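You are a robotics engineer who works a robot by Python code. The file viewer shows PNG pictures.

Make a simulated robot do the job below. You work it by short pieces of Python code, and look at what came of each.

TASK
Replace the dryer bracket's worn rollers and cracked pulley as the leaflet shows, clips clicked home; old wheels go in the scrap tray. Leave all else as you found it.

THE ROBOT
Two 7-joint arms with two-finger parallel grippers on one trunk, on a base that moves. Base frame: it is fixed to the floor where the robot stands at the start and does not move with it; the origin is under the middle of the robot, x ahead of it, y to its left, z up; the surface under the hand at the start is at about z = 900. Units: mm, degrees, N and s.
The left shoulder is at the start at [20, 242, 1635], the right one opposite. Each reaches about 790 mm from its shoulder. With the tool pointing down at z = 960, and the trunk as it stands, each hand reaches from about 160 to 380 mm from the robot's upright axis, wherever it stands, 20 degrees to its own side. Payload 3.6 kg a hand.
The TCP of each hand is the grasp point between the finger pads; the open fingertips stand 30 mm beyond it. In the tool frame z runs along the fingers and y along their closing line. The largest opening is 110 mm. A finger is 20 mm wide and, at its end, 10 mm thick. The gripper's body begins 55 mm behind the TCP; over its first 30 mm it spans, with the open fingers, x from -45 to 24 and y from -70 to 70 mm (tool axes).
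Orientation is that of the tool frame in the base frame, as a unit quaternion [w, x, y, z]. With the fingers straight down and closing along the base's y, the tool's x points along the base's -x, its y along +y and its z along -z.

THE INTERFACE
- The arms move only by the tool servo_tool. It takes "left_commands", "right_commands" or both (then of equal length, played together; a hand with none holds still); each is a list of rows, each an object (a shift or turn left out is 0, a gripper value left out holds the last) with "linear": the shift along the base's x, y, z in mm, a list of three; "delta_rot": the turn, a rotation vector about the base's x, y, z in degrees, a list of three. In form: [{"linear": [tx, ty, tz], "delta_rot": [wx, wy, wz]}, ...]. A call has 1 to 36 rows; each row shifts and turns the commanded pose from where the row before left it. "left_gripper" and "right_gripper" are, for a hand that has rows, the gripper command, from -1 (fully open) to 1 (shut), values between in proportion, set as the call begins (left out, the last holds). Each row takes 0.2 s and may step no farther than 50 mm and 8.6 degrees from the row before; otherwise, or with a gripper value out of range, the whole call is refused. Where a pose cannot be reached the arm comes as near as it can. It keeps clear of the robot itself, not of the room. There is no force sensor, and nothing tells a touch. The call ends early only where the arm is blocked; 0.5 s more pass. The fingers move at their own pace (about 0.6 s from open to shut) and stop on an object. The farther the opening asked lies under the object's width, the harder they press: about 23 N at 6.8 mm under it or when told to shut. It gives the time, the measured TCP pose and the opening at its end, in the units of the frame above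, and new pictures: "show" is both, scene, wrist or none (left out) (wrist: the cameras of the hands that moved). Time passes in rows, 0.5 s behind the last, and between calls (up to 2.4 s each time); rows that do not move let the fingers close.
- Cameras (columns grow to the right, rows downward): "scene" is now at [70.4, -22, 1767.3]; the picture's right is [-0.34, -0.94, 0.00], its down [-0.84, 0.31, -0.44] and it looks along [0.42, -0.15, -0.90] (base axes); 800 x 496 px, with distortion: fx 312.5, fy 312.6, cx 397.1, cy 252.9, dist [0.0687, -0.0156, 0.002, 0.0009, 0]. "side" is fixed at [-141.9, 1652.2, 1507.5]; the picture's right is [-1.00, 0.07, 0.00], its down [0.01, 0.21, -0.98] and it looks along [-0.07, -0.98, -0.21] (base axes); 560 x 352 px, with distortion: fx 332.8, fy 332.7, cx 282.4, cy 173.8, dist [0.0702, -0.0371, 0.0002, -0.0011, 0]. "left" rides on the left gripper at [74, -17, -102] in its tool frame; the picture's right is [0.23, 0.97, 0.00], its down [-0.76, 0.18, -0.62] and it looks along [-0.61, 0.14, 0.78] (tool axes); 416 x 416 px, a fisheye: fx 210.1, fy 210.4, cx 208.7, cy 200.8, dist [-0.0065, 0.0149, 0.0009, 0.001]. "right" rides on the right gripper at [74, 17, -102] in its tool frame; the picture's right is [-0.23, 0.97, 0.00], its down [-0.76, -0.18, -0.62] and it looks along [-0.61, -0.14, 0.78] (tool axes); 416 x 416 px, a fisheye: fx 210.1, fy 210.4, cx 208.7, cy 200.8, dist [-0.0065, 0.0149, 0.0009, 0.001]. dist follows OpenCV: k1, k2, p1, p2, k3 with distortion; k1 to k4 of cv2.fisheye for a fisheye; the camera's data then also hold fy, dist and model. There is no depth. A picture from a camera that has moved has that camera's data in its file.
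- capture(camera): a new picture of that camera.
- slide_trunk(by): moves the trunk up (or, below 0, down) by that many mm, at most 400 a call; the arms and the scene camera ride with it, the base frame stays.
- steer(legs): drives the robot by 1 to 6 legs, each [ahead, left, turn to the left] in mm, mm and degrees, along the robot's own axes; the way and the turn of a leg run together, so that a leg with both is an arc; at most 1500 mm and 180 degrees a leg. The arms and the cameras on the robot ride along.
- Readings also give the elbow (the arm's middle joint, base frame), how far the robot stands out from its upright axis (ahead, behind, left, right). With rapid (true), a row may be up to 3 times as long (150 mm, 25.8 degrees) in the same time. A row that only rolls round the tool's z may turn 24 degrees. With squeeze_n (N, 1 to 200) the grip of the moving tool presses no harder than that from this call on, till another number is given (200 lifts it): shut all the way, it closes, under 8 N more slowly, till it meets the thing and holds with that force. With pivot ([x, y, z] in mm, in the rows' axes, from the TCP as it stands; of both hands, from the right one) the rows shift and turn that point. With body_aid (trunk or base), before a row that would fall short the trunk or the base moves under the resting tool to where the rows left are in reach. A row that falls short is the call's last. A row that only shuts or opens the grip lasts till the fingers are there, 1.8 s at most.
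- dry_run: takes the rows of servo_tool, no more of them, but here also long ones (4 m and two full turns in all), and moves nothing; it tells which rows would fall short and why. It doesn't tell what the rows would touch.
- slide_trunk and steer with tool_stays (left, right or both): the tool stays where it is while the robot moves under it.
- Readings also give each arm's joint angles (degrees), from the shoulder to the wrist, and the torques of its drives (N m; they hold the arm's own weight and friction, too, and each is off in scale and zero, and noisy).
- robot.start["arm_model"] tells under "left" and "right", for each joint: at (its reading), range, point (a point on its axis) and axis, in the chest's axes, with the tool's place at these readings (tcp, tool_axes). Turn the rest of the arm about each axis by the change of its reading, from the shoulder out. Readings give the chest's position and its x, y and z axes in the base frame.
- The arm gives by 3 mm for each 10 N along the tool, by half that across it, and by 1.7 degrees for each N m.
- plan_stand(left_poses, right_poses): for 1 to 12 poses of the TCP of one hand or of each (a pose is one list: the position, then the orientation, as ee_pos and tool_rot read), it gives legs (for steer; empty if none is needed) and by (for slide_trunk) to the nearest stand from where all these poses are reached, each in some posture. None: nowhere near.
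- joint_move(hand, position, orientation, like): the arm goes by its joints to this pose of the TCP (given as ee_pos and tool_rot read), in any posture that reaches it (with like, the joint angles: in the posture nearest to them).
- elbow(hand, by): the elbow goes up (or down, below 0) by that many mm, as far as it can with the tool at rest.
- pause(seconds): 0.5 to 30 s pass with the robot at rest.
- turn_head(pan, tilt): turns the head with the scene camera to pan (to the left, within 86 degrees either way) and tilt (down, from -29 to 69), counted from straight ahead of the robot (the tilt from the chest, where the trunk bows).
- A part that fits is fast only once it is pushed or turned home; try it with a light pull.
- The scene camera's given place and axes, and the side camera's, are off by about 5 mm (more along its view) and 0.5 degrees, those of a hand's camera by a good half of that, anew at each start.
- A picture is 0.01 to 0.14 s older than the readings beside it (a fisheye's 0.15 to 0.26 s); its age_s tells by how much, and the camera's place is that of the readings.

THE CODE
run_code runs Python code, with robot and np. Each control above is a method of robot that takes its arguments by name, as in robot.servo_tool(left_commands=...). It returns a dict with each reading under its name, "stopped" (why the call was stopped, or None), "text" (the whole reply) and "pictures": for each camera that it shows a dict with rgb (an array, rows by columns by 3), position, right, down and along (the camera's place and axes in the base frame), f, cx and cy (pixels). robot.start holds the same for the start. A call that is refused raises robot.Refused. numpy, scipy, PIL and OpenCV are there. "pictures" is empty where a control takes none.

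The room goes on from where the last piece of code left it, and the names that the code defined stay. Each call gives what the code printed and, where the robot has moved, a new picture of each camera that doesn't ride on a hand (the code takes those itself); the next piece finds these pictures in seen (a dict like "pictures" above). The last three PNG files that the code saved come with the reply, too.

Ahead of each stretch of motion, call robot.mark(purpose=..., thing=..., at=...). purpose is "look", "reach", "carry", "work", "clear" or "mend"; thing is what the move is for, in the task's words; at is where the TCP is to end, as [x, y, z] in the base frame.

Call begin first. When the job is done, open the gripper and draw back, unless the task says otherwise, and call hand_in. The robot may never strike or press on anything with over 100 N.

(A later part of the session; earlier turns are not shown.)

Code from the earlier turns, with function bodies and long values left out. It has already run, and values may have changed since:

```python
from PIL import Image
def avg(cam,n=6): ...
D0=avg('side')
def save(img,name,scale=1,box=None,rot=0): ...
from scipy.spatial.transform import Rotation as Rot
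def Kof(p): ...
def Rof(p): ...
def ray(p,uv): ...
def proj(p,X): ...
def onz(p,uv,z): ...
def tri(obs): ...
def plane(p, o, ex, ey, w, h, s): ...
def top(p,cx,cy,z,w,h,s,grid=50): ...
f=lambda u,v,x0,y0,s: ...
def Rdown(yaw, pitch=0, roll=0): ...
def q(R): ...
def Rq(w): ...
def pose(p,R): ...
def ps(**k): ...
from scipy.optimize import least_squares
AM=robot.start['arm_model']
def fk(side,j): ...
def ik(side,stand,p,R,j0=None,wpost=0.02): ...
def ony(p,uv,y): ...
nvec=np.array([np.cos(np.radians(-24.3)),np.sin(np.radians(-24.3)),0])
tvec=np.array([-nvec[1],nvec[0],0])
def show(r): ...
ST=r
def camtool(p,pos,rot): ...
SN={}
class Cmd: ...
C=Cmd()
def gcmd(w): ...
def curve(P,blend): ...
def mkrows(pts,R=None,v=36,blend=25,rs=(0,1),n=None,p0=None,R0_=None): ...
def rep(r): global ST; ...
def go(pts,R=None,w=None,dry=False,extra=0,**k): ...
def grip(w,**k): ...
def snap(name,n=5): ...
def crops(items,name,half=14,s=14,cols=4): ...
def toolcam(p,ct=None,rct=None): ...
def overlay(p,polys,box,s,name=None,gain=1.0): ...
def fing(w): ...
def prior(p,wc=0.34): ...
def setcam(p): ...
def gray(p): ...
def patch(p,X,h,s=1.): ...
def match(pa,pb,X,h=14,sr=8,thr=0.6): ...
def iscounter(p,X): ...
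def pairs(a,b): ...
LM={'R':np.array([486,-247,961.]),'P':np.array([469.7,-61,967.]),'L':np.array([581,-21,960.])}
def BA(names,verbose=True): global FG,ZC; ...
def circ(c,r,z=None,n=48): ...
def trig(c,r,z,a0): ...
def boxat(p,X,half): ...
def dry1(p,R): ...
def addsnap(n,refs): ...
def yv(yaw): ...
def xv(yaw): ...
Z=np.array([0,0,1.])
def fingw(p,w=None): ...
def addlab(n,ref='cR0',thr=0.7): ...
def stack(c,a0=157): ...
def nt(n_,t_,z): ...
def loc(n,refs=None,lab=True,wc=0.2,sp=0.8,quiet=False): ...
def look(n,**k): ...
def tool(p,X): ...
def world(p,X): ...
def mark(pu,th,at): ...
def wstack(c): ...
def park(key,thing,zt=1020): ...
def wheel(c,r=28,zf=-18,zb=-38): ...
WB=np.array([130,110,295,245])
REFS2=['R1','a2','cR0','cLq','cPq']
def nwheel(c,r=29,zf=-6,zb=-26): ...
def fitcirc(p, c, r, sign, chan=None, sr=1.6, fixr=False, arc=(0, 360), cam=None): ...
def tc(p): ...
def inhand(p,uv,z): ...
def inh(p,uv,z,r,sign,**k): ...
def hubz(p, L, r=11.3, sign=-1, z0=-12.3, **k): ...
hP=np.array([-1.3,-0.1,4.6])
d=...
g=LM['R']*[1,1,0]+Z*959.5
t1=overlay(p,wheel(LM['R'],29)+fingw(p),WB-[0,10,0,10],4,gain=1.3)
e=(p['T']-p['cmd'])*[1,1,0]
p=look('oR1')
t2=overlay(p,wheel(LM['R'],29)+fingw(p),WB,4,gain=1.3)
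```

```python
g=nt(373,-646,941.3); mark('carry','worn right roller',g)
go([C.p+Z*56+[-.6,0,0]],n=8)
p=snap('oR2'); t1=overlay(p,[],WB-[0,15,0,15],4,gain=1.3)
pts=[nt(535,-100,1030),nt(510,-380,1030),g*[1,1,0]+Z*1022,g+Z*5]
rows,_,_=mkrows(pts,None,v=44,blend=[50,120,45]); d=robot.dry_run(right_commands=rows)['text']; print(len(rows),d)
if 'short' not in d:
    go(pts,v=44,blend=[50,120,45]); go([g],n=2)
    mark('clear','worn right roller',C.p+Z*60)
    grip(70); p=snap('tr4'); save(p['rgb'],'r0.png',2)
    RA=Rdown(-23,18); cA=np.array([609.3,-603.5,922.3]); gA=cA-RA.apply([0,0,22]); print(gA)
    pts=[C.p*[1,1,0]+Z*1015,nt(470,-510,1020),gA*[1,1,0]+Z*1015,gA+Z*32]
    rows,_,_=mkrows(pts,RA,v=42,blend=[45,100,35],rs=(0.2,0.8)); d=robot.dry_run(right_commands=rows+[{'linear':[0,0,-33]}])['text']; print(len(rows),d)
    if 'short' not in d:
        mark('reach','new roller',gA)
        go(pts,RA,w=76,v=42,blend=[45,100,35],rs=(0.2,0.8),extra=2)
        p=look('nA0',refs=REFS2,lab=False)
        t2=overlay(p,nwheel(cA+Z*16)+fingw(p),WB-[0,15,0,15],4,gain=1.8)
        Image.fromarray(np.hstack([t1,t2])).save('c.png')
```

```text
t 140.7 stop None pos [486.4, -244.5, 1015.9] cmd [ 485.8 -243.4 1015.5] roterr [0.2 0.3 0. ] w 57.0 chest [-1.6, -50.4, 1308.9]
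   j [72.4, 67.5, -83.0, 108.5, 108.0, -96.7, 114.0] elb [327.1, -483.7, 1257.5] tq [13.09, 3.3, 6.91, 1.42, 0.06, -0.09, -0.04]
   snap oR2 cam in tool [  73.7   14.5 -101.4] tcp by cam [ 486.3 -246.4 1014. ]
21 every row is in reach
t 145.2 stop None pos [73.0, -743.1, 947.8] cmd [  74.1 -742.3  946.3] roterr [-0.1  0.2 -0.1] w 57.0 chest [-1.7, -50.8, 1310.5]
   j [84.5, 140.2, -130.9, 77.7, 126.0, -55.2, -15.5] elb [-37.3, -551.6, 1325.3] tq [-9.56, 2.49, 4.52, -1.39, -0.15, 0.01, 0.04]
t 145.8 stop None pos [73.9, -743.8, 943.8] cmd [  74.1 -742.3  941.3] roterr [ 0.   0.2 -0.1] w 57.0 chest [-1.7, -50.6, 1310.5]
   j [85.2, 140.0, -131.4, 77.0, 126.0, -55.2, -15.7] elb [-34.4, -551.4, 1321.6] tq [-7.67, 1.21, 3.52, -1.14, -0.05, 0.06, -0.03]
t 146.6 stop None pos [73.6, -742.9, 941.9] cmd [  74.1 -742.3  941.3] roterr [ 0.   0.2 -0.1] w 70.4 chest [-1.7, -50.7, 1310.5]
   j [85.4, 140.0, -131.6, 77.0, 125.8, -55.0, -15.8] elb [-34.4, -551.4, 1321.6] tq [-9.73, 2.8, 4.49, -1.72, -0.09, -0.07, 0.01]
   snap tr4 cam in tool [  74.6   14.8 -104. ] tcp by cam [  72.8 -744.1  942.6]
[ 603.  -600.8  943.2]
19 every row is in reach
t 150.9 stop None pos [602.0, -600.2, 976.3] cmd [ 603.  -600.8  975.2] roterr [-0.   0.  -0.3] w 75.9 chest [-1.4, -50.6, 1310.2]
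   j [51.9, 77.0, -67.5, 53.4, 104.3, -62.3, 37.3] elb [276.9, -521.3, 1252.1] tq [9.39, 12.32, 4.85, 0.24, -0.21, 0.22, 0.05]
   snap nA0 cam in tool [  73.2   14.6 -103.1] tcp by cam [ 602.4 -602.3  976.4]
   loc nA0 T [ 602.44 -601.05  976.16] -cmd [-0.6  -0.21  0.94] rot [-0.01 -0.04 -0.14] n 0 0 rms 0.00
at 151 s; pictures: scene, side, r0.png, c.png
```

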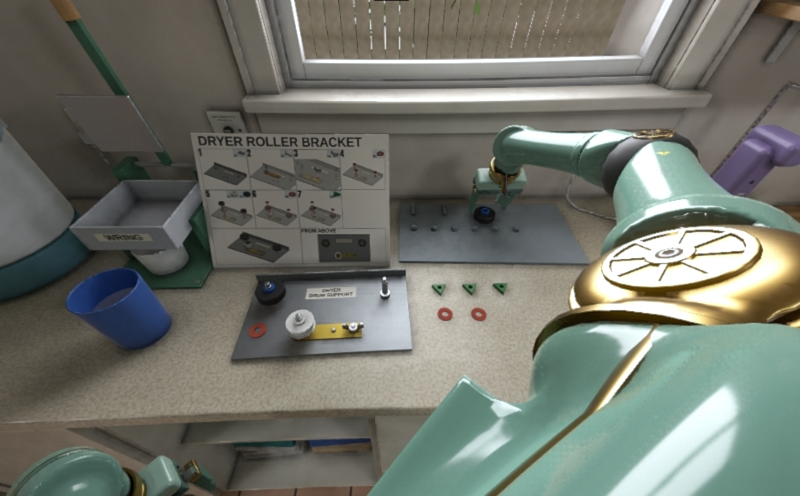

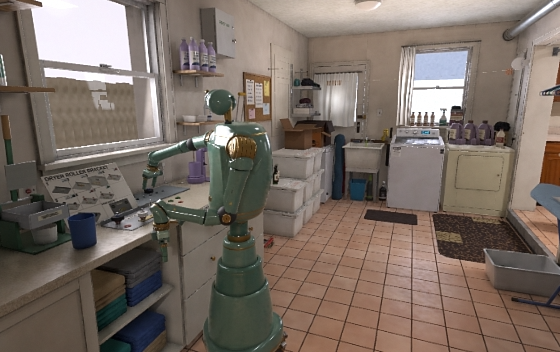

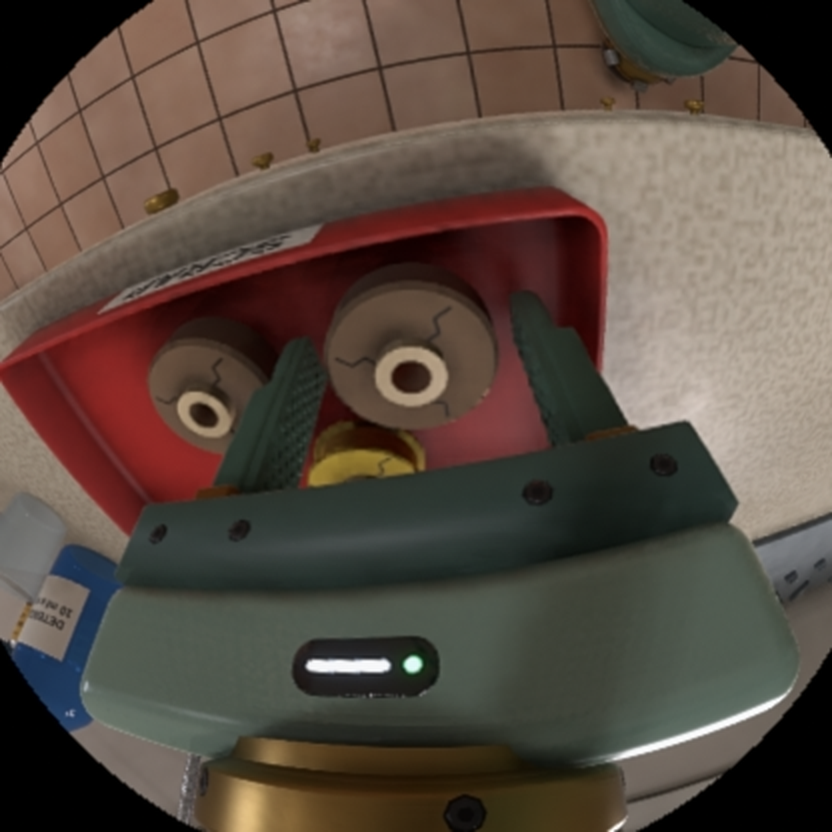

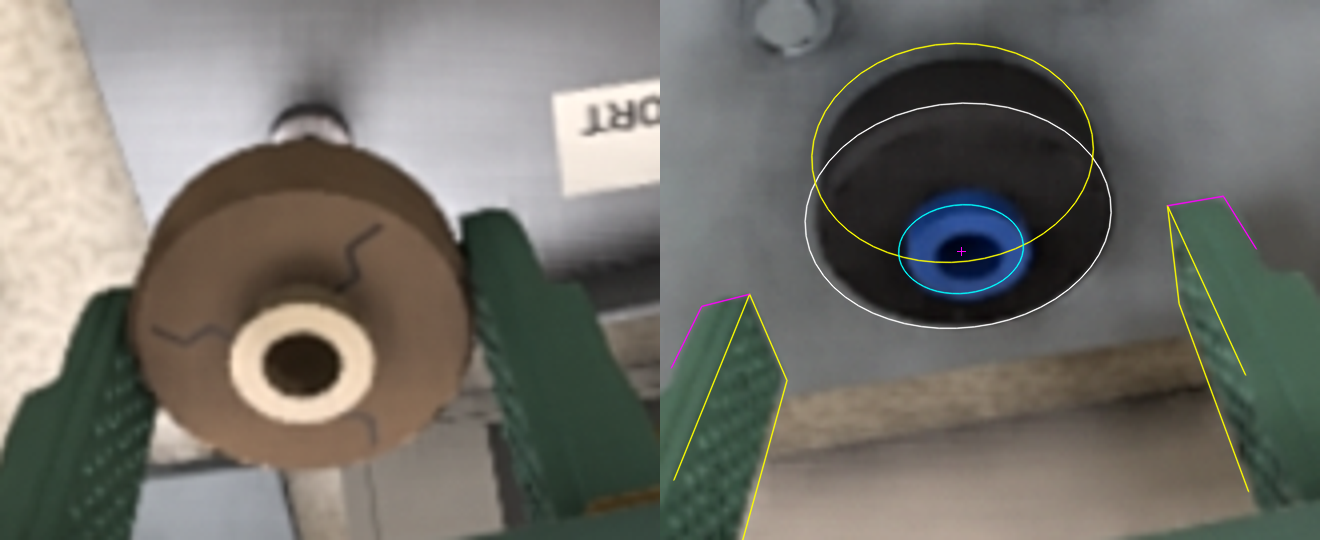

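```python
for n in ['tr2','tr3','tr4']: loc(n,refs=[],lab=False,quiet=True) if False else None
for n,uv in [('oL2',f(303,306,130,110,4)),('tr2',f(303,306,130,110,4)),('oR2',f(303,363,130,95,4)),('tr4',f(412,377,0,0,2))]:
    print(n,SN[n]['tcp']); 
    for z in (4,7): inh(SN[n],uv,z,11.2,-1)
S4=avg('scene',6)
t=[np.array(Image.fromarray(S4['rgb']).crop((360,262,410,312)).resize((500,500),Image.BICUBIC)),
   overlay(SN['cPq'],[],np.array([366,195,416,245]),10,gain=1.8),
   overlay(SN['cLq'],[],np.array([366,205,416,255]),10,gain=1.8)]
t2=[np.array(Image.fromarray(D0['rgb']).crop((135,190,165,220)).resize((500,500),Image.BICUBIC)),
   overlay(SN['tr4'],[],np.array([181,163,231,213]),10,gain=2.),overlay(SN['tr2'],[],np.array([181,163,231,213]),10,gain=2.)]
Image.fromarray(np.vstack([np.hstack(t),np.hstack(t2)])).save('c.png')
save(SN['nA0']['rgb'],'r.png',3); save(S4['rgb'],'s.png',4,(220,180,620,420))
```

```text
oL2 [ 577.1  -22.6 1016.9]
   in hand [2.32, 0.65, 4.0] r 10.84 e 0.07
   in hand [0.3, 0.13, 7.0] r 11.15 e 0.07
tr2 [  41.1 -817.5  941.8]
   in hand [2.32, 0.54, 4.0] r 10.84 e 0.07
   in hand [0.3, 0.02, 7.0] r 11.15 e 0.08
oR2 [ 486.4 -244.5 1015.9]
   in hand [2.72, 0.49, 4.0] r 10.93 e 0.05
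   in hand [0.7, -0.03, 7.0] r 11.24 e 0.05
tr4 [  73.6 -742.9  941.9]
   in hand [0.98, 0.14, 4.0] r 11.10 e 0.06
   in hand [-1.08, -0.39, 7.0] r 11.42 e 0.06
at 151 s; pictures: c.png, r.png, s.png
```

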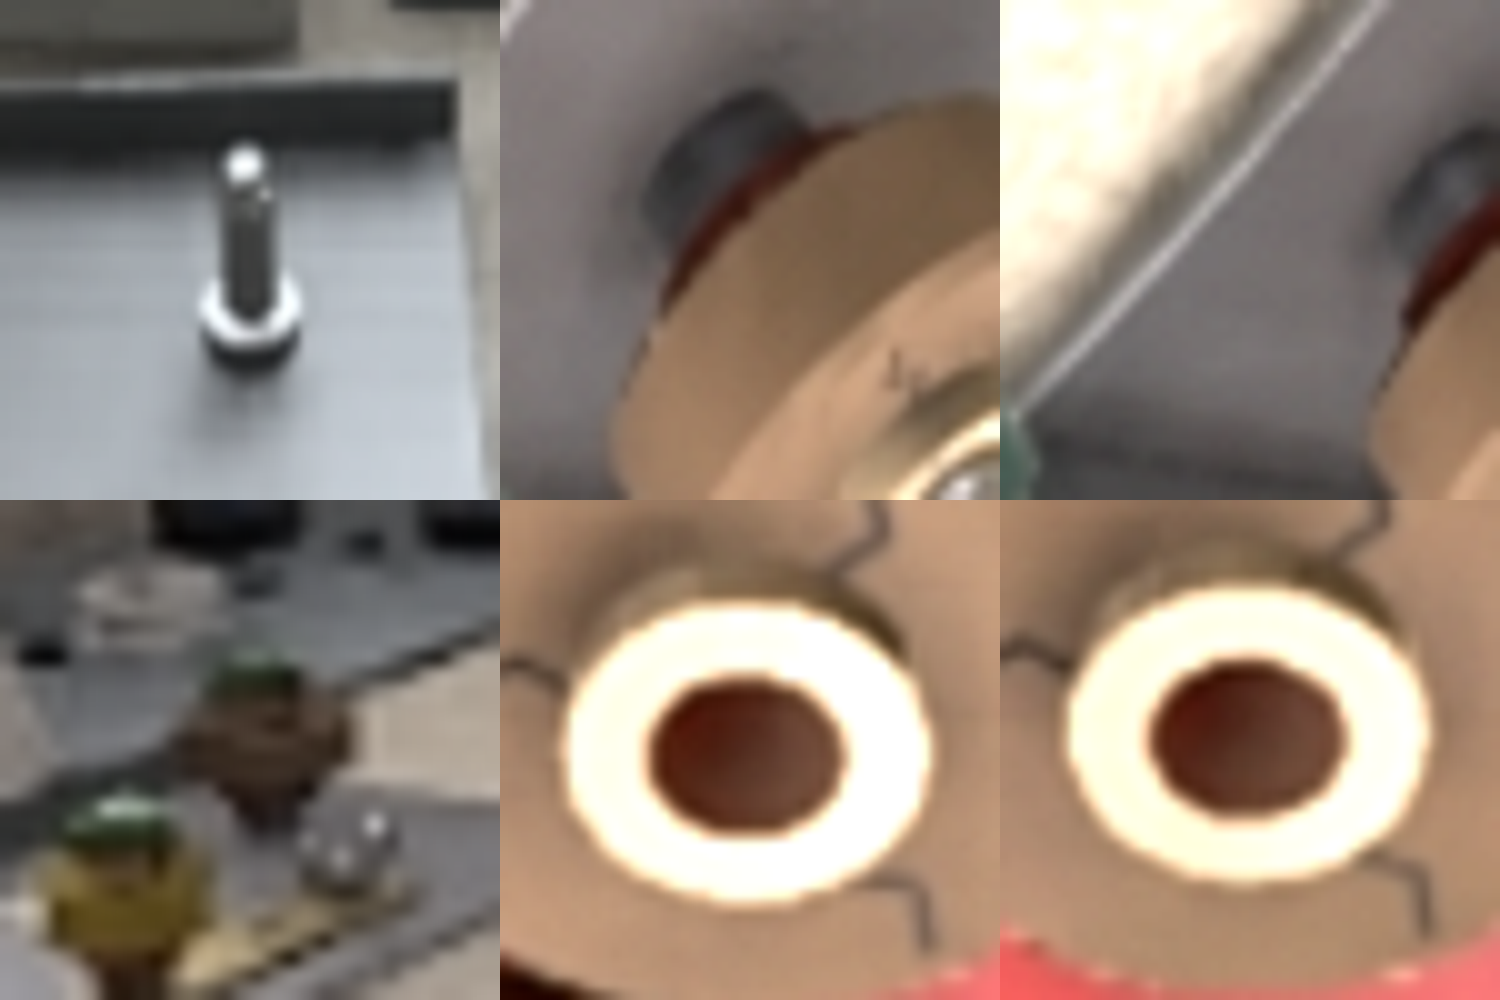

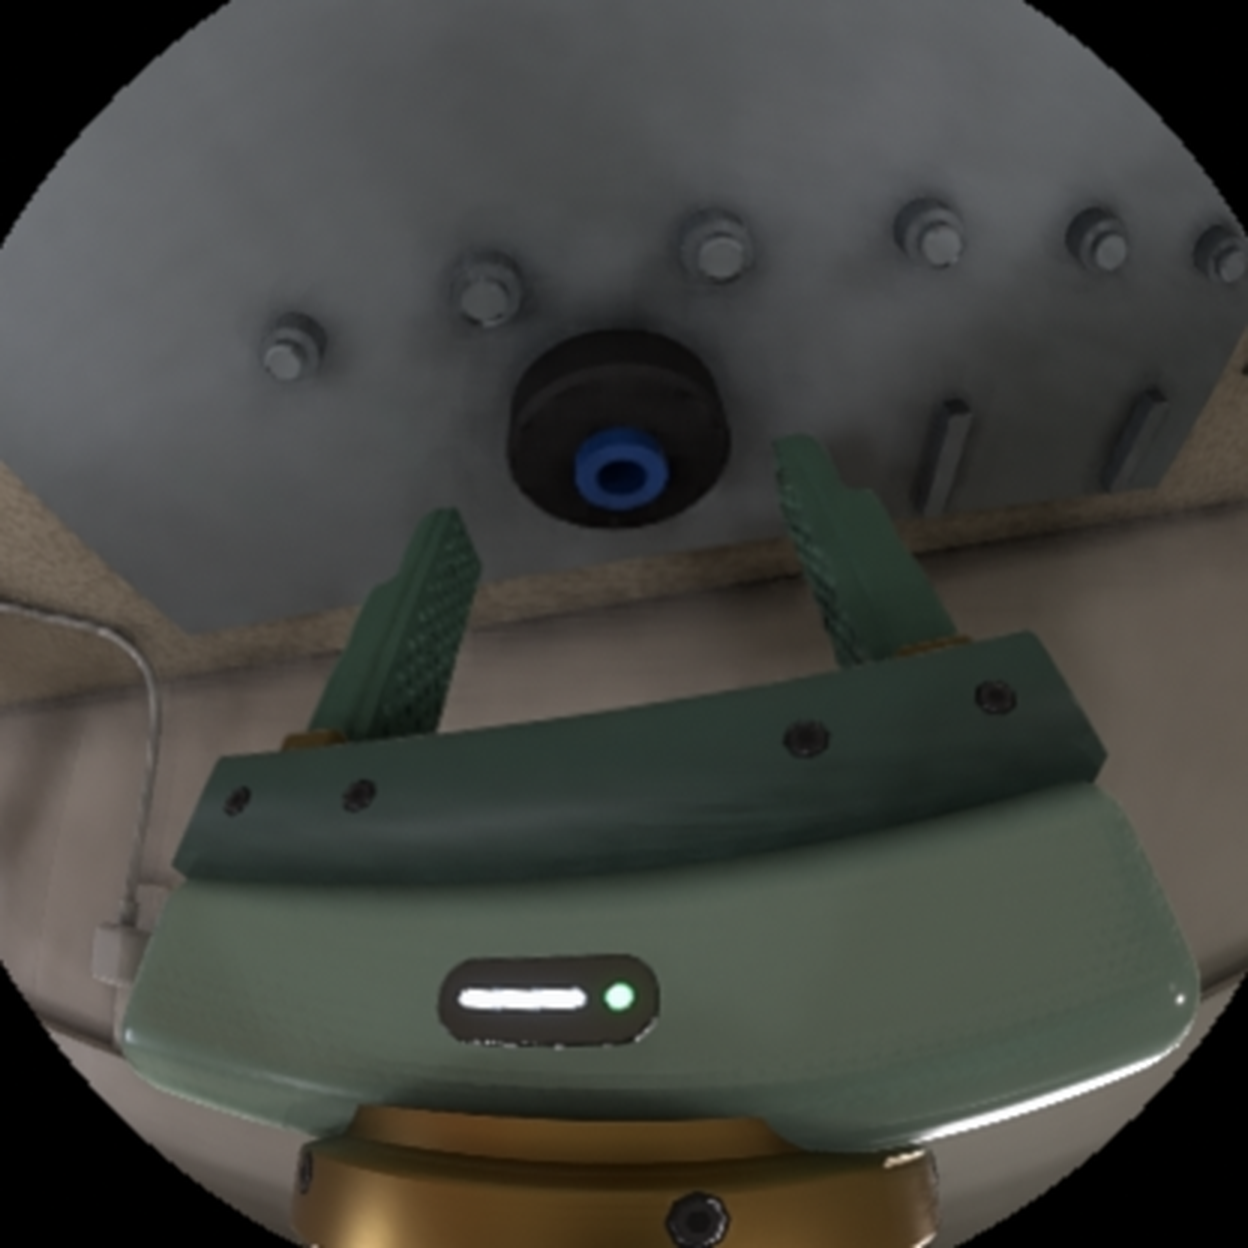

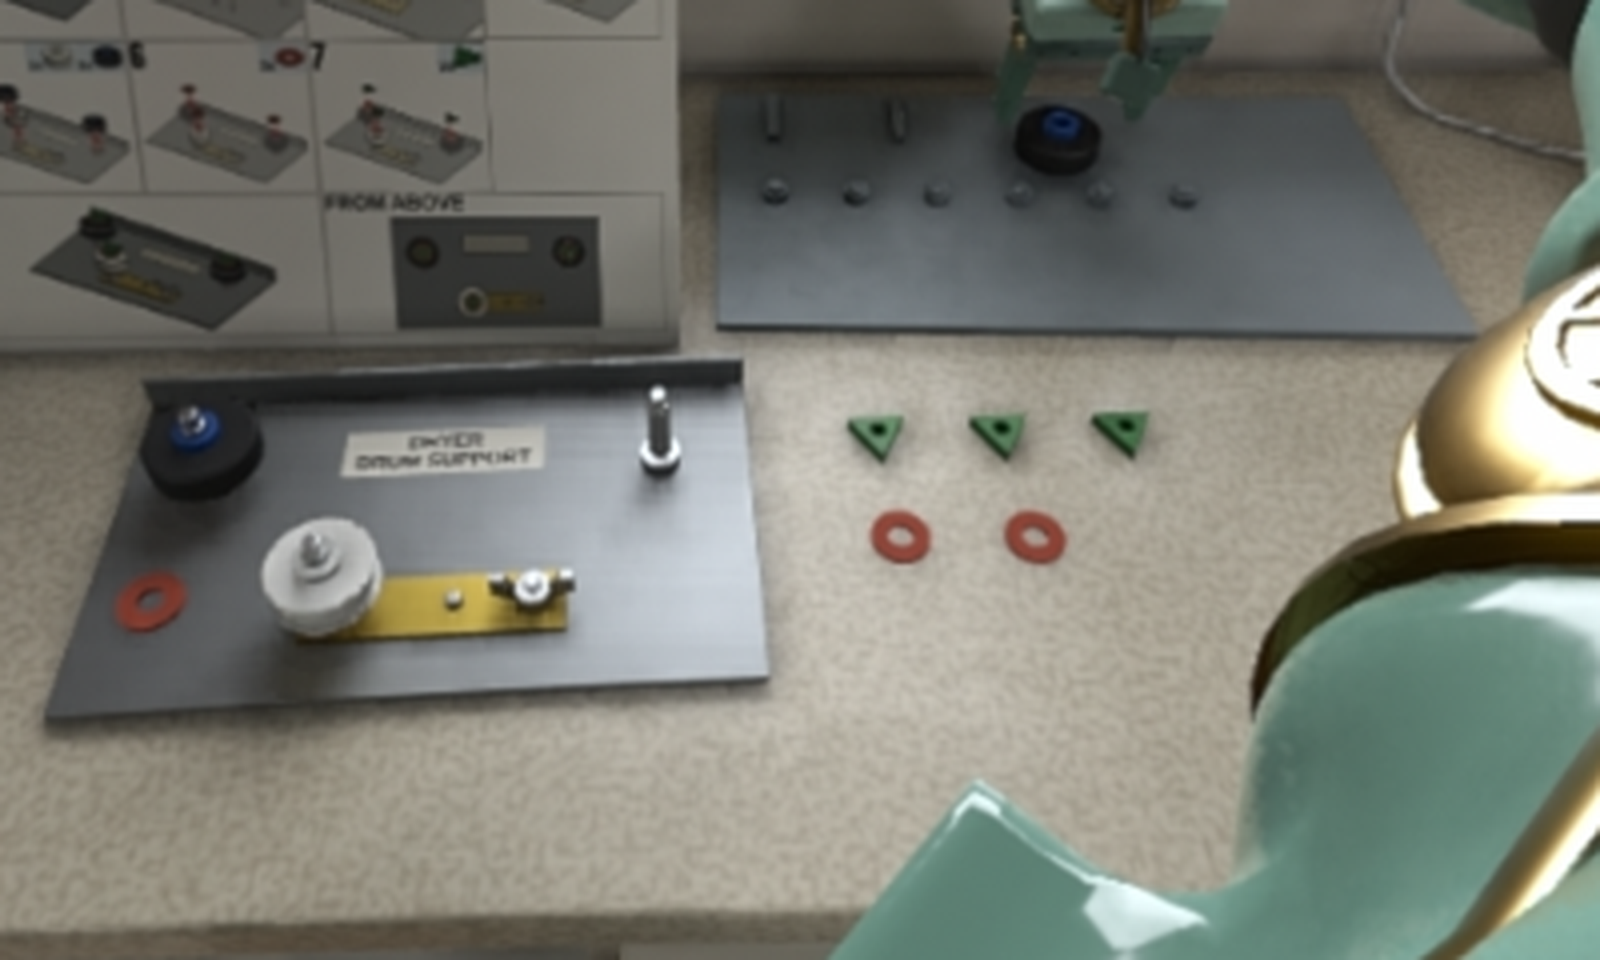

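```python
g=nt(373,-646,944); mark('mend','lower washer under the worn right roller',g)
pts=[C.p*[1,1,0]+Z*1015,nt(470,-510,1020),g*[1,1,0]+Z*1018,g+Z*28]
kw=dict(v=42,blend=[30,100,40],rs=(0.15,0.7))
rows,_,_=mkrows(pts,Rdown(-23),**kw); d=robot.dry_run(right_commands=rows)['text']; print(len(rows),d)
if 'short' not in d:
    go(pts,Rdown(-23),w=71,extra=1,**kw)
    p=look('m0',refs=[],lab=False); save(p['rgb'],'r.png',3)
    c,r,e=fitcirc(p,np.array([72.8,-743.2,937.0]),11.2,-1,sr=3); print(c,r,e,tool(p,c))
```

```text
19 every row is in reach
t 155.2 stop None pos [71.5, -743.3, 972.3] cmd [  74.1 -742.3  972. ] roterr [-0.1  0.1  0.2] w 71.2 chest [-1.7, -50.8, 1310.6]
   j [78.7, 140.9, -128.1, 80.5, 129.7, -54.9, -16.7] elb [-34.7, -551.0, 1349.4] tq [-9.78, 4.46, 4.64, -1.53, -0.13, 0.0, 0.06]
   snap m0 cam in tool [  73.4   15.8 -102.3] tcp by cam [  72.1 -744.1  971.3]
   loc m0 T [  72.3  -743.44  971.88] -cmd [-1.81 -1.18 -0.12] rot [-0.08  0.05  0.09] n 0 0 rms 0.00
[  73.1 -743.8  937. ] 11.225064664953818 0.07972723185369425 [-0.9  0.1 34.9]
at 155 s; pictures: scene, side, r.png
```

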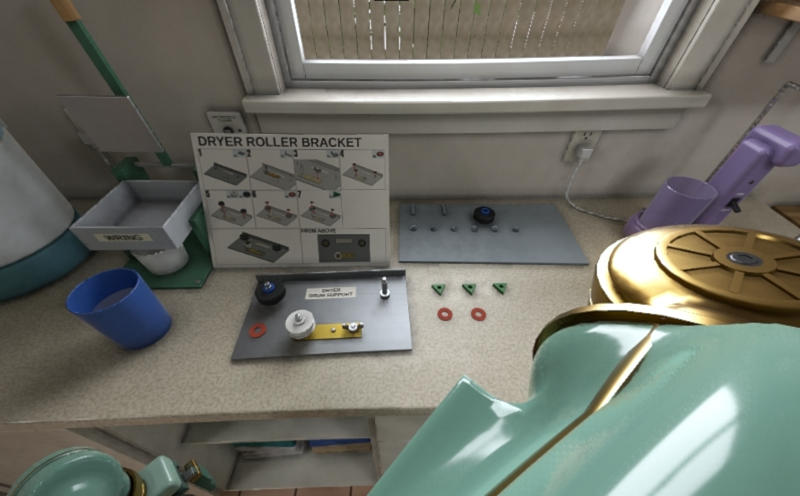

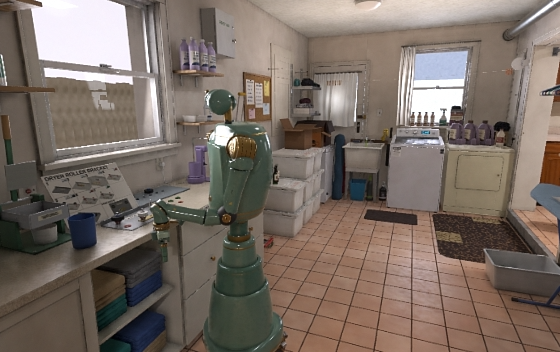

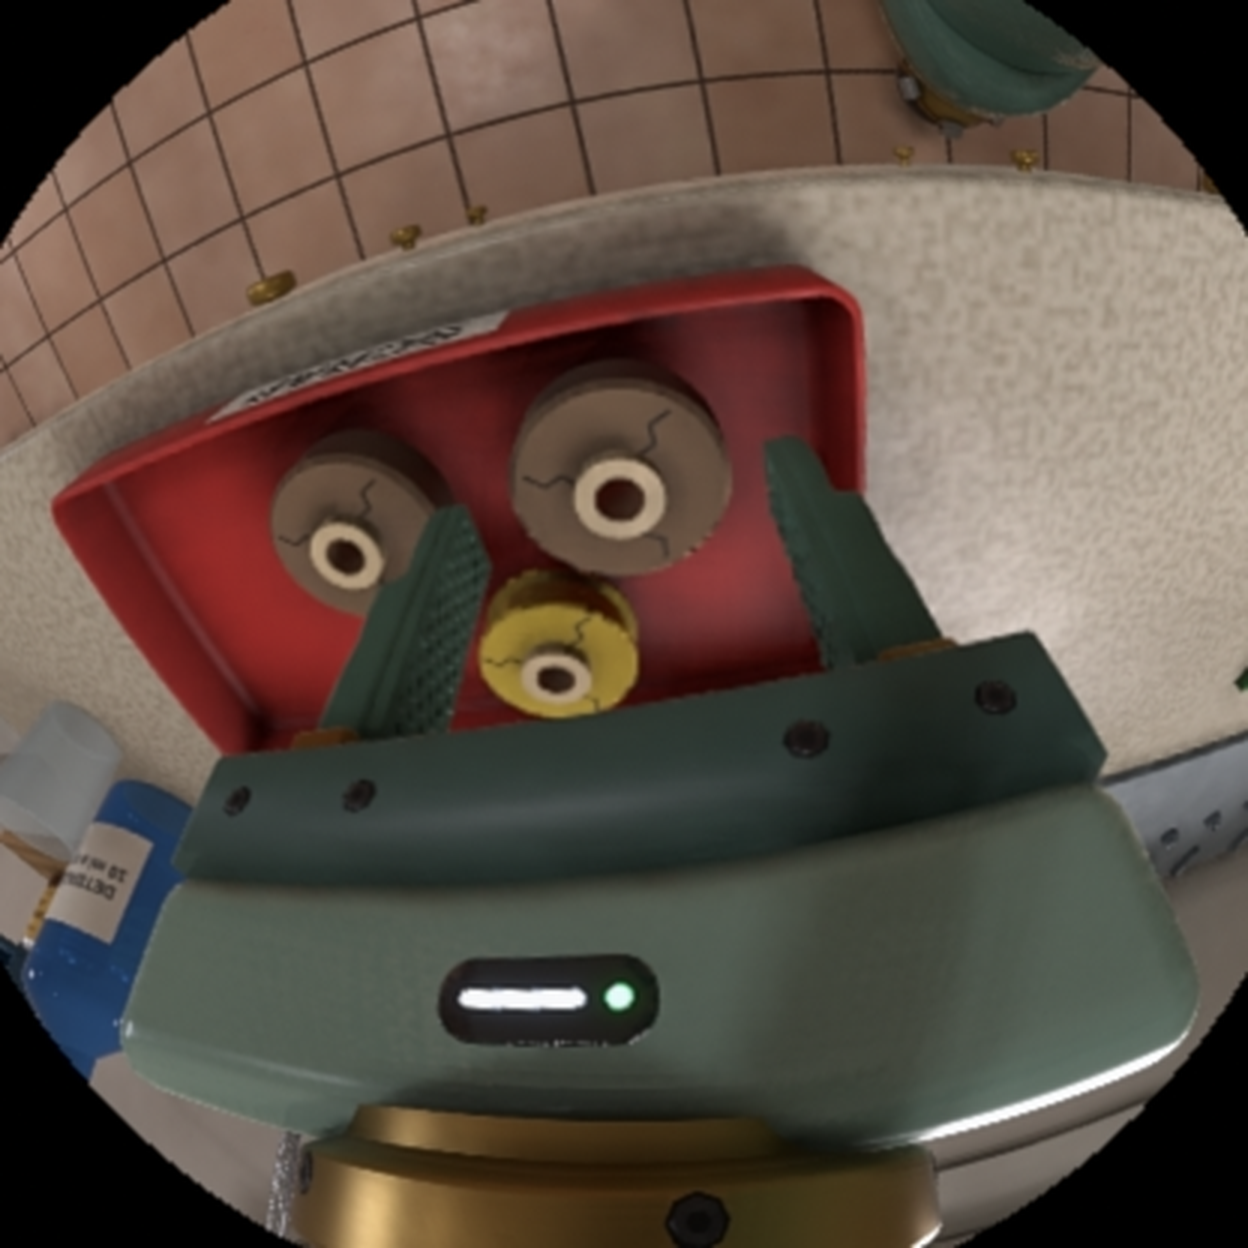

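```python
go([np.array([74.3,-742.8,943.3])],v=12); grip(0)
p=snap('m1'); inh(p,f(303,312,130,110,4),6.3,11.2,-1)
go([C.p+Z*42,C.p+Z*58+nvec*22],blend=12,v=16,extra=1)
p=look('m2',refs=[],lab=False); save(p['rgb'],'r.png',3); overlay(p,[],WB-[0,30,0,30],6,'c.png',gain=1.6);
```

```text
t 156.2 stop None pos [72.7, -744.7, 944.7] cmd [  74.3 -742.8  943.3] roterr [0.  0.1 0. ] w 71.2 chest [-1.7, -51.0, 1310.6]
   j [83.5, 139.1, -132.4, 77.2, 128.0, -53.0, -17.5] elb [-28.6, -555.2, 1326.1] tq [-9.47, 3.0, 4.4, -1.52, -0.18, 0.02, 0.05]
t 157.1 stop None pos [73.0, -744.6, 944.5] cmd [  74.3 -742.8  943.3] roterr [-0.1  0.1  0. ] w 57.0 chest [-1.7, -50.7, 1310.6]
   j [83.6, 139.0, -132.5, 77.1, 127.9, -53.0, -17.4] elb [-28.6, -555.2, 1326.1] tq [-9.28, 2.56, 4.18, -1.72, -0.11, -0.05, 0.0]
   snap m1 cam in tool [  74.3   15.9 -100.2] tcp by cam [  72.8 -745.   941.4]
   in hand [0.61, 0.03, 6.3] r 11.14 e 0.06
t 158.9 stop None pos [92.6, -753.1, 1001.7] cmd [  94.4 -751.9 1001.3] roterr [-0.1  0.1  0.2] w 57.0 chest [-1.7, -50.8, 1310.6]
   j [74.7, 139.6, -122.9, 80.3, 133.1, -58.9, -14.7] elb [-24.5, -552.0, 1366.5] tq [-8.38, 4.78, 4.6, -2.49, -0.17, 0.0, 0.02]
   snap m2 cam in tool [  73.8   17.5 -102.4] tcp by cam [  93.5 -752.2 1000.8]
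   loc m2 T [  93.35 -752.52 1001.3 ] -cmd [-1.   -0.67  0.  ] rot [-0.09  0.06  0.11] n 0 0 rms 0.00
at 159 s; pictures: scene, side, r.png, c.png
```

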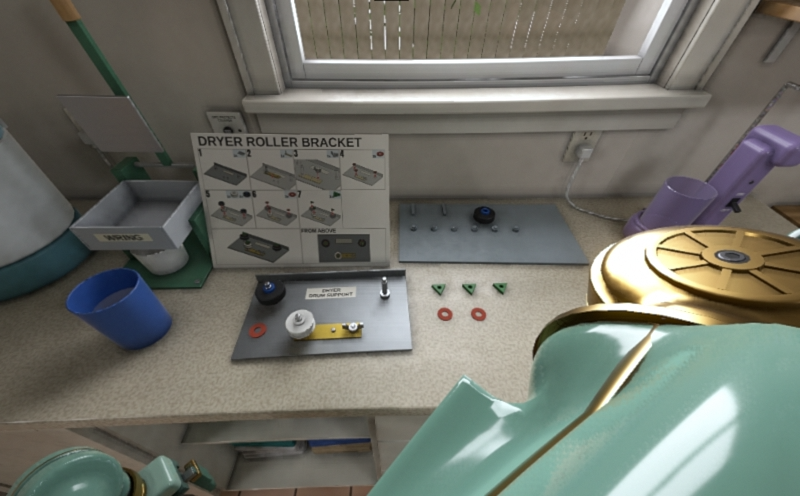

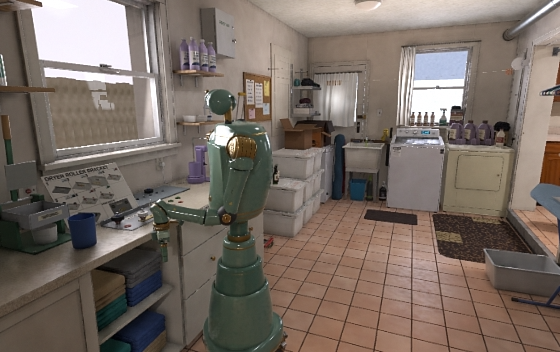

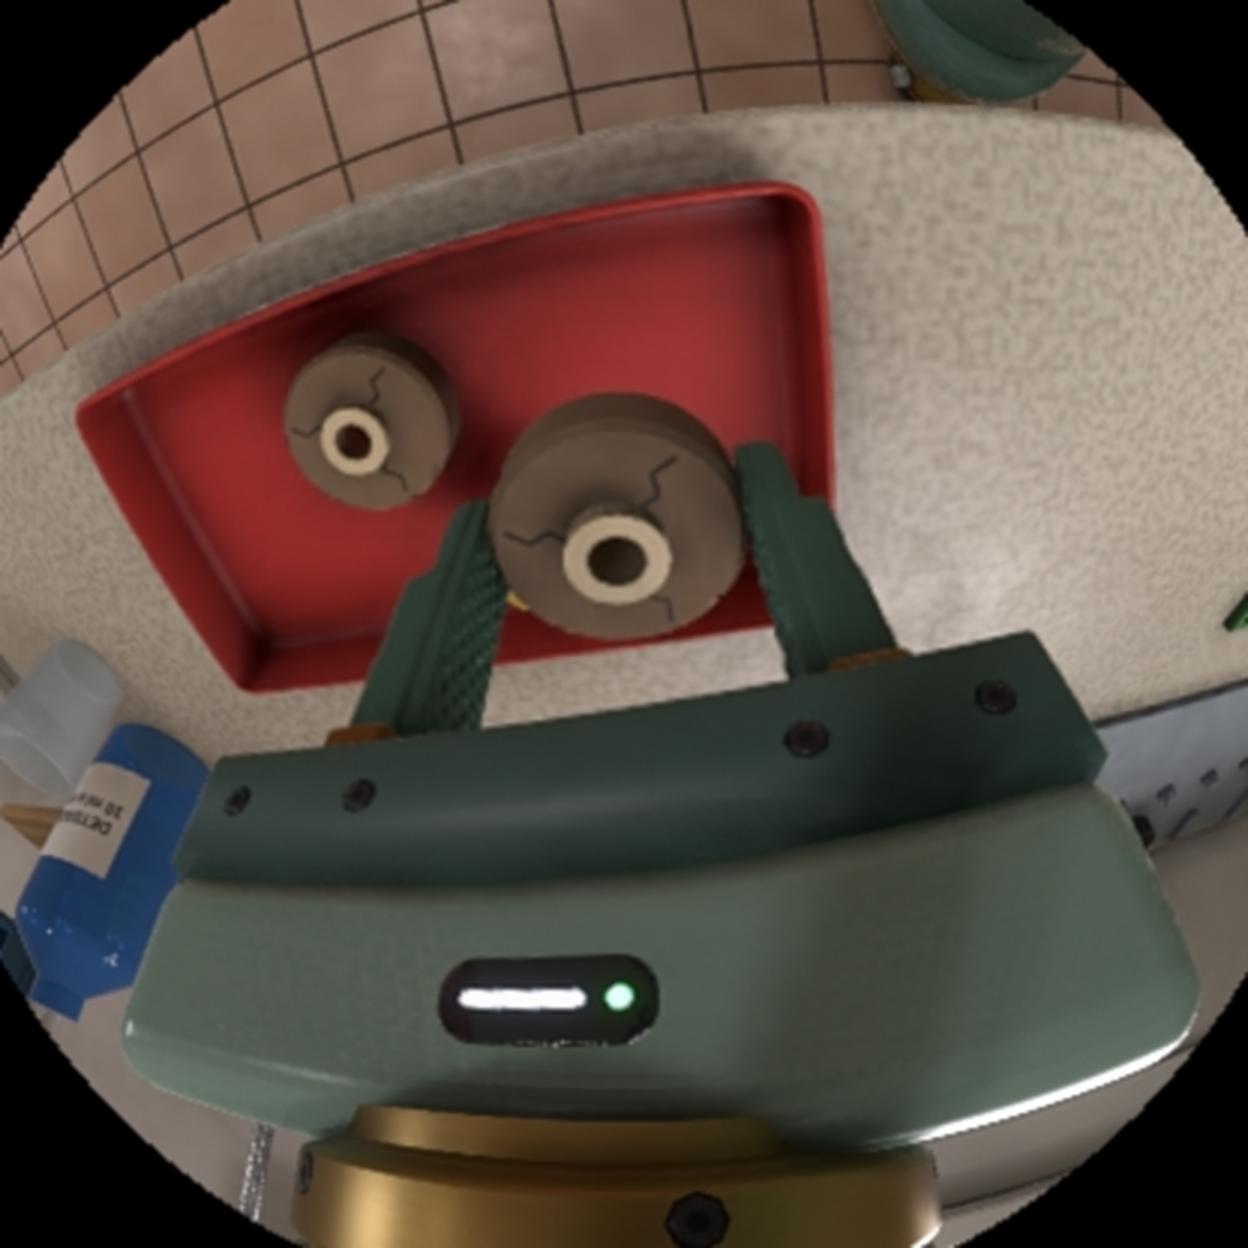

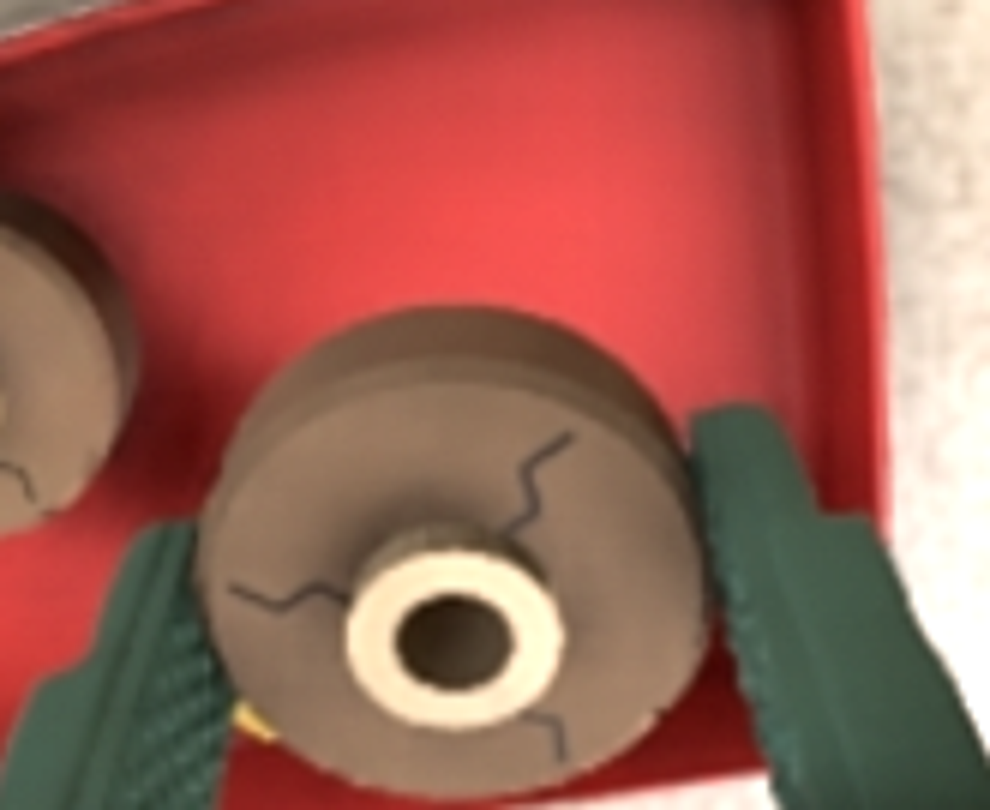

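```python
g=nt(490,-335,941); mark('mend','lower washer under the worn right roller',g)
go([nt(440,-520,1003),g*[1,1,0]+Z*1000,g+Z*4],blend=[60,40],v=38)
go([g-Z*6],n=3,extra=1)
p=look('m3',refs=REFS2+['wPq','R0'],lab=False); inh(p,f(303,308,130,110,4),6.5,11.2,-1); print('contact z',p['T'][2])
t1=overlay(p,[],WB,4,gain=1.3)
if p['T'][2]-C.p[2]>2:
    go([C.p+tvec*32],n=6)
    p=look('m4',refs=REFS2+['wPq','R0'],lab=False); inh(p,f(303,308,130,110,4),6.5,11.2,-1)
    go([C.p+Z*40,C.p+Z*55+nvec*22],blend=12,v=18,extra=1)
    p=look('m5',refs=REFS2+['wPq','R0'],lab=False); save(p['rgb'],'r.png',3)
```

```text
t 161.9 stop None pos [309.4, -506.9, 945.9] cmd [ 308.7 -507.   945. ] roterr [ 0.2 -0.   0.2] w 57.0 chest [-1.3, -49.9, 1309.3]
   j [41.8, 111.1, -93.7, 118.1, 89.7, -41.3, 65.9] elb [155.4, -568.3, 1375.7] tq [1.54, 10.95, 4.1, 0.22, 0.02, -0.06, -0.02]
t 163.1 stop None pos [307.1, -506.0, 940.9] cmd [ 308.7 -507.   935. ] roterr [-0.1 -0.1  0. ] w 57.0 chest [-3.1, -49.2, 1308.5]
   j [41.5, 110.1, -94.2, 117.4, 88.2, -40.6, 66.9] elb [160.1, -572.0, 1369.0] tq [-0.05, 8.22, 1.3, 1.3, 0.21, 0.1, -0.01]
   snap m3 cam in tool [  71.5   15.5 -102.3] tcp by cam [ 309.4 -507.8  939.9]
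   loc m3 T [ 308.92 -507.03  939.59] -cmd [ 0.19 -0.07  4.59] rot [-0.11 -0.15  0.05] n 42 0 rms 0.18
   in hand [0.45, 0.0, 6.5] r 11.17 e 0.06
contact z 939.5930467909709
t 164.5 stop None pos [318.6, -479.7, 940.3] cmd [ 321.9 -477.8  935. ] roterr [-0.1  0.   0. ] w 57.0 chest [-3.5, -49.6, 1308.5]
   j [41.6, 107.6, -91.3, 119.9, 85.5, -45.3, 75.2] elb [171.2, -569.3, 1359.9] tq [2.23, 6.33, 2.81, 1.51, 0.21, 0.74, -0.04]
   snap m4 cam in tool [  73.    15.3 -102.1] tcp by cam [ 319.4 -481.1  939.1]
   loc m4 T [ 318.95 -481.48  939.61] -cmd [-2.95 -3.68  4.61] rot [-0.28 -0.05 -0.  ] n 66 0 rms 0.24
   in hand [0.44, -0.03, 6.5] r 11.16 e 0.05
t 166.2 stop None pos [341.1, -486.5, 991.7] cmd [ 341.9 -486.9  990. ] roterr [-0.  -0.1  0. ] w 57.0 chest [-1.2, -51.0, 1309.6]
   j [44.0, 113.0, -84.2, 121.0, 98.7, -53.8, 68.9] elb [147.2, -572.1, 1383.3] tq [2.32, 10.47, 4.62, 0.29, -0.12, -0.02, 0.01]
   snap m5 cam in tool [  75.1   16.  -101.5] tcp by cam [ 340.3 -486.4  989.9]
   loc m5 T [ 340.35 -486.62  990.97] -cmd [-1.6   0.23  0.97] rot [-0.03 -0.08  0.05] n 121 0 rms 0.22
at 166 s; pictures: scene, side, r.png
```

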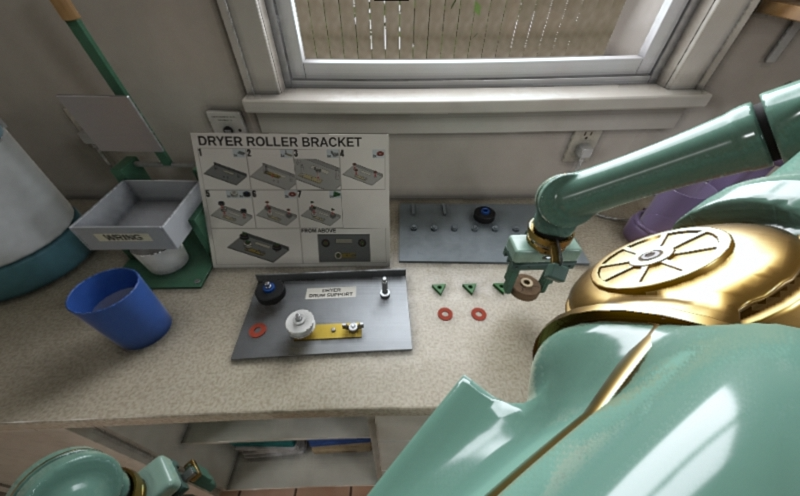

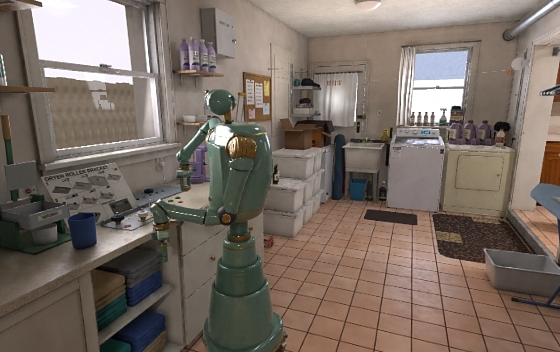

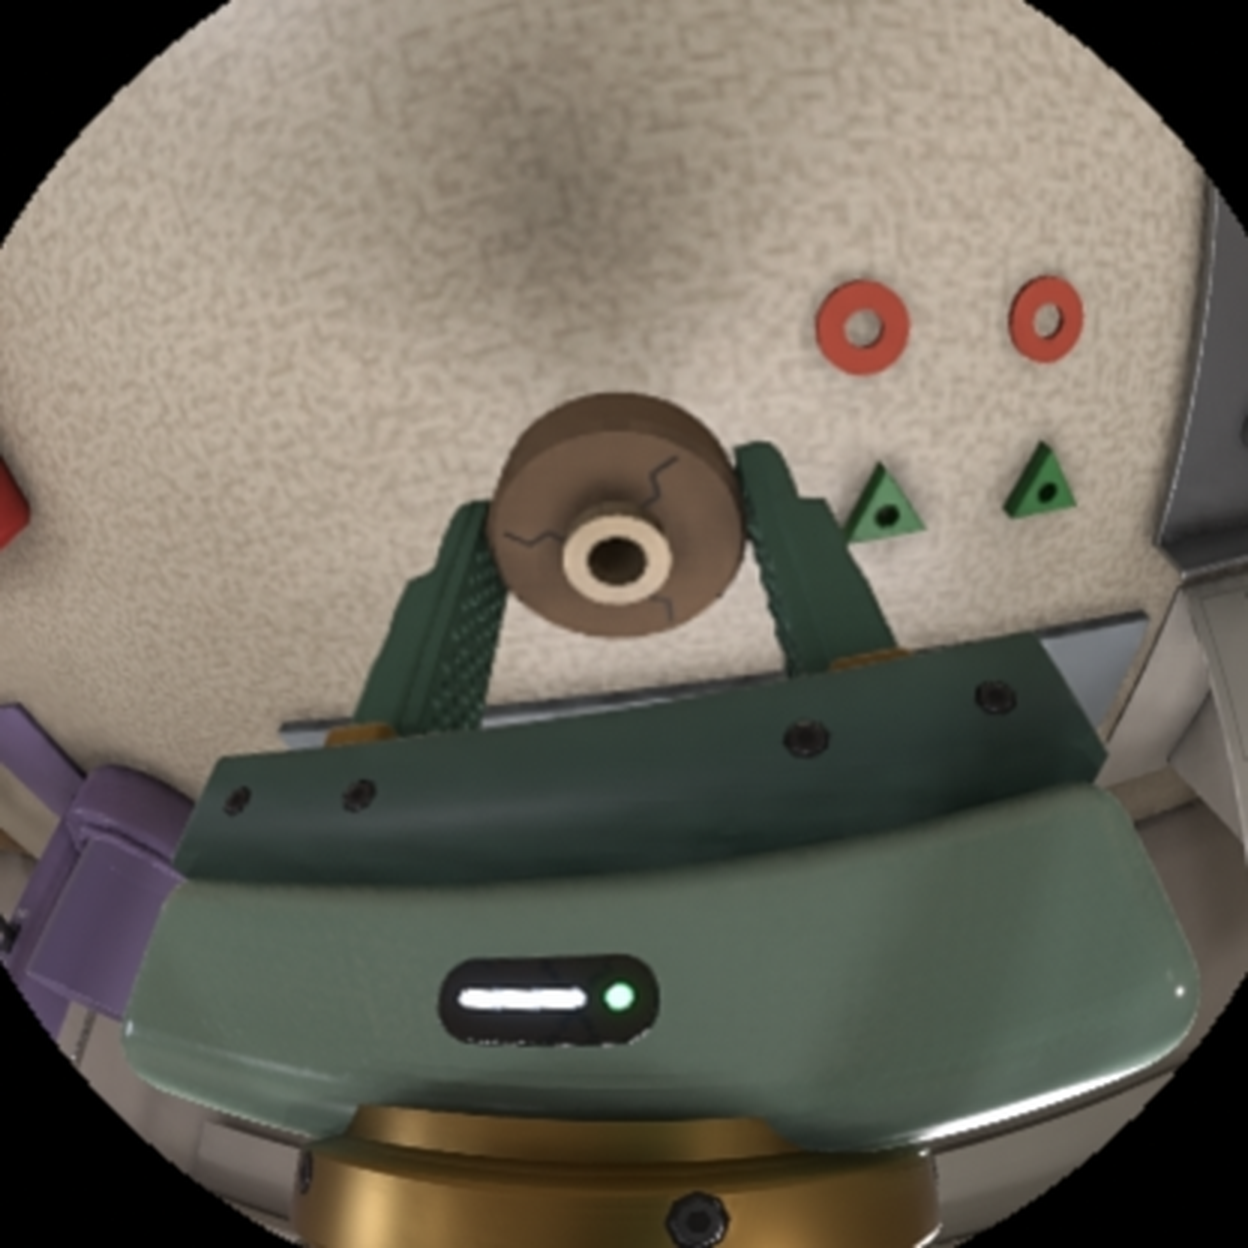

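```python
def ik2(side,p,R,j0,wpost=0.02):
    B=np.array(ST['chest axes']).T; o=np.array(ST['chest position'])
    pl=B.T@(np.array(p)-o); Rl=B.T@R.as_matrix(); rg=np.array(AM[side]['range']); j0=np.array(j0,float)
    def res(j):
        P,Q,_=fk(side,j); return np.r_[P-pl,Rot.from_matrix(Q@Rl.T).as_rotvec()*200,(j-j0)*wpost]
    s=least_squares(res,np.clip(j0,rg[:,0]+3.1,rg[:,1]-3.1),bounds=(rg[:,0]+3,rg[:,1]-3)); P,Q,pts=fk(side,s.x)
    return s.x,round(np.linalg.norm(s.fun[:6]),1),B@pts[3]+o,B@pts[5]+o
def frame(z,x):
    z=np.array(z,float); z/=np.linalg.norm(z); x=np.array(x,float); x-=z*(x@z); x/=np.linalg.norm(x)
    return Rot.from_matrix(np.c_[x,np.cross(z,x),z])
print(ST['left_ee_pos'],ST['left_tool_rot'],ST['left_joint angles'])
jl=ST['left_joint angles']; jr=[60,45,-70,95,100,-100,110]
for M,az,el in [([420,-30,1090],110,0),([420,-30,1090],110,15),([420,-30,1090],125,10),([400,-40,1080],120,15)]:
    M=np.array(M,float); a=np.array([np.cos(np.radians(az))*np.cos(np.radians(el)),np.sin(np.radians(az))*np.cos(np.radians(el)),np.sin(np.radians(el))])
    back=np.cross(Z,a)
    print(M,az,el,'n',M@nvec)
    RR=frame(a,back); print('  R',*ik2('right',M-40*a,RR,jr))
    for nm,x in [('back',back),('up',Z),('mid',back+Z)]:
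        print('  L',nm,*ik2('left',M+25.6*a,frame(-a,x),jl))
for yaw in (7,30,60): print('set',yaw,*ik2('left',[385,-40,930],Rdown(yaw),jl))
print('pick',*ik2('right',[385,-40,930],Rdown(7),jr))
```

```text
[300.5, 197.9, 855.7] [0.001, -0.176, 0.984, 0.0] [12.4, -3.3, -17.5, 94.0, 46.8, -130.4, 64.9]
[ 420.  -30. 1090.] 110 0 n 395.1348069450403
  R [ 17.6  27.2  -6.7  93.4 147.1 -98.8  44.4] 0.0 [ 240. -368. 1045.] [ 498.7 -246.1 1090.1]
  L back [  18.4  -20.    -6.8   89.4  101.2 -100.8   47.9] 0.0 [  68.1  115.4 1034.1] [ 346.3  172.6 1090.1]
  L up [  18.4  -20.    -6.8   89.4  101.2 -100.8  137.9] 0.0 [  68.   115.4 1034.1] [ 346.3  172.6 1090. ]
  L mid [  18.4  -20.    -6.8   89.4  101.2 -100.8   92.9] 0.0 [  68.1  115.4 1034.1] [ 346.3  172.6 1090.1]
[ 420.  -30. 1090.] 110 15 n 395.1348069450403
  R [  15.8   19.1   -2.6   84.4  157.7 -105.9   39.4] 0.0 [ 222.4 -333.3 1026.4] [ 496.  -238.8 1030.5]
  L back [  21.7  -20.   -10.2   95.5   90.8 -108.9   62.9] 0.0 [  83.   119.2 1041. ] [ 348.8  165.7 1145.9]
  L up [  21.7  -20.   -10.2   95.5   90.8 -108.9  152.9] 0.0 [  82.9  119.2 1041. ] [ 348.8  165.7 1145.8]
  L mid [  21.7  -20.   -10.2   95.5   90.8 -108.9  107.9] 0.0 [  82.9  119.2 1041. ] [ 348.8  165.7 1145.8]
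[ 420.  -30. 1090.] 125 10 n 395.1348069450403
  R [  25.8   12.6    2.4   75.9  161.  -133.    61.4] 13.7 [ 259.3 -286.  1038.5] [ 539.8 -216.9 1055.9]
  L back [ 10.4 -20.  -14.4 105.6  76.6 -88.5  57.3] 0.0 [  31.9   98.2 1023.6] [ 298.3  144.  1127.5]
  L up [ 10.4 -20.  -14.4 105.6  76.6 -88.5 147.3] 0.0 [  31.8   98.2 1023.6] [ 298.2  143.9 1127.5]
  L mid [ 10.4 -20.  -14.4 105.6  76.6 -88.5 102.3] 0.0 [  31.9   98.2 1023.6] [ 298.3  144.  1127.5]
[ 400.  -40. 1080.] 120 15 n 381.02188499838246
  R [  18.    10.5    6.6   81.2  161.  -129.7   57.9] 10.0 [ 220.4 -290.5 1019.4] [ 504.  -233.  1025.5]
  L back [ 10.5 -20.  -15.4 107.   78.  -97.6  62.2] 0.0 [  32.3   97.8 1023.9] [ 295.9  140.4 1135.9]
  L up [ 10.5 -20.  -15.4 107.   78.  -97.6 152.2] 0.0 [  32.2   97.8 1023.9] [ 295.9  140.3 1135.8]
  L mid [ 10.5 -20.  -15.4 107.   78.  -97.6 107.2] 0.0 [  32.3   97.8 1023.9] [ 295.9  140.4 1135.8]
set 7 [  39.8  -20.   -53.    64.8   63.4 -126.9   89. ] 0.0 [ 149.6  125.8 1089.6] [ 385.  -40. 1120.]
set 30 [  39.8  -20.   -53.    64.8   63.4 -126.9  112. ] 0.0 [ 149.6  125.8 1089.5] [ 385.  -40. 1120.]
set 60 [  39.8  -20.   -53.    64.8   63.4 -126.9  142. ] 0.0 [ 149.5  125.8 1089.5] [ 385.  -40. 1120.]
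pick [  56.9   32.7  -80.   105.1   91.6 -106.2  117.4] 0.0 [ 363.8 -327.4 1147.2] [ 385.  -40. 1120.]
at 166 s; pictures: none, as the robot has not moved
```

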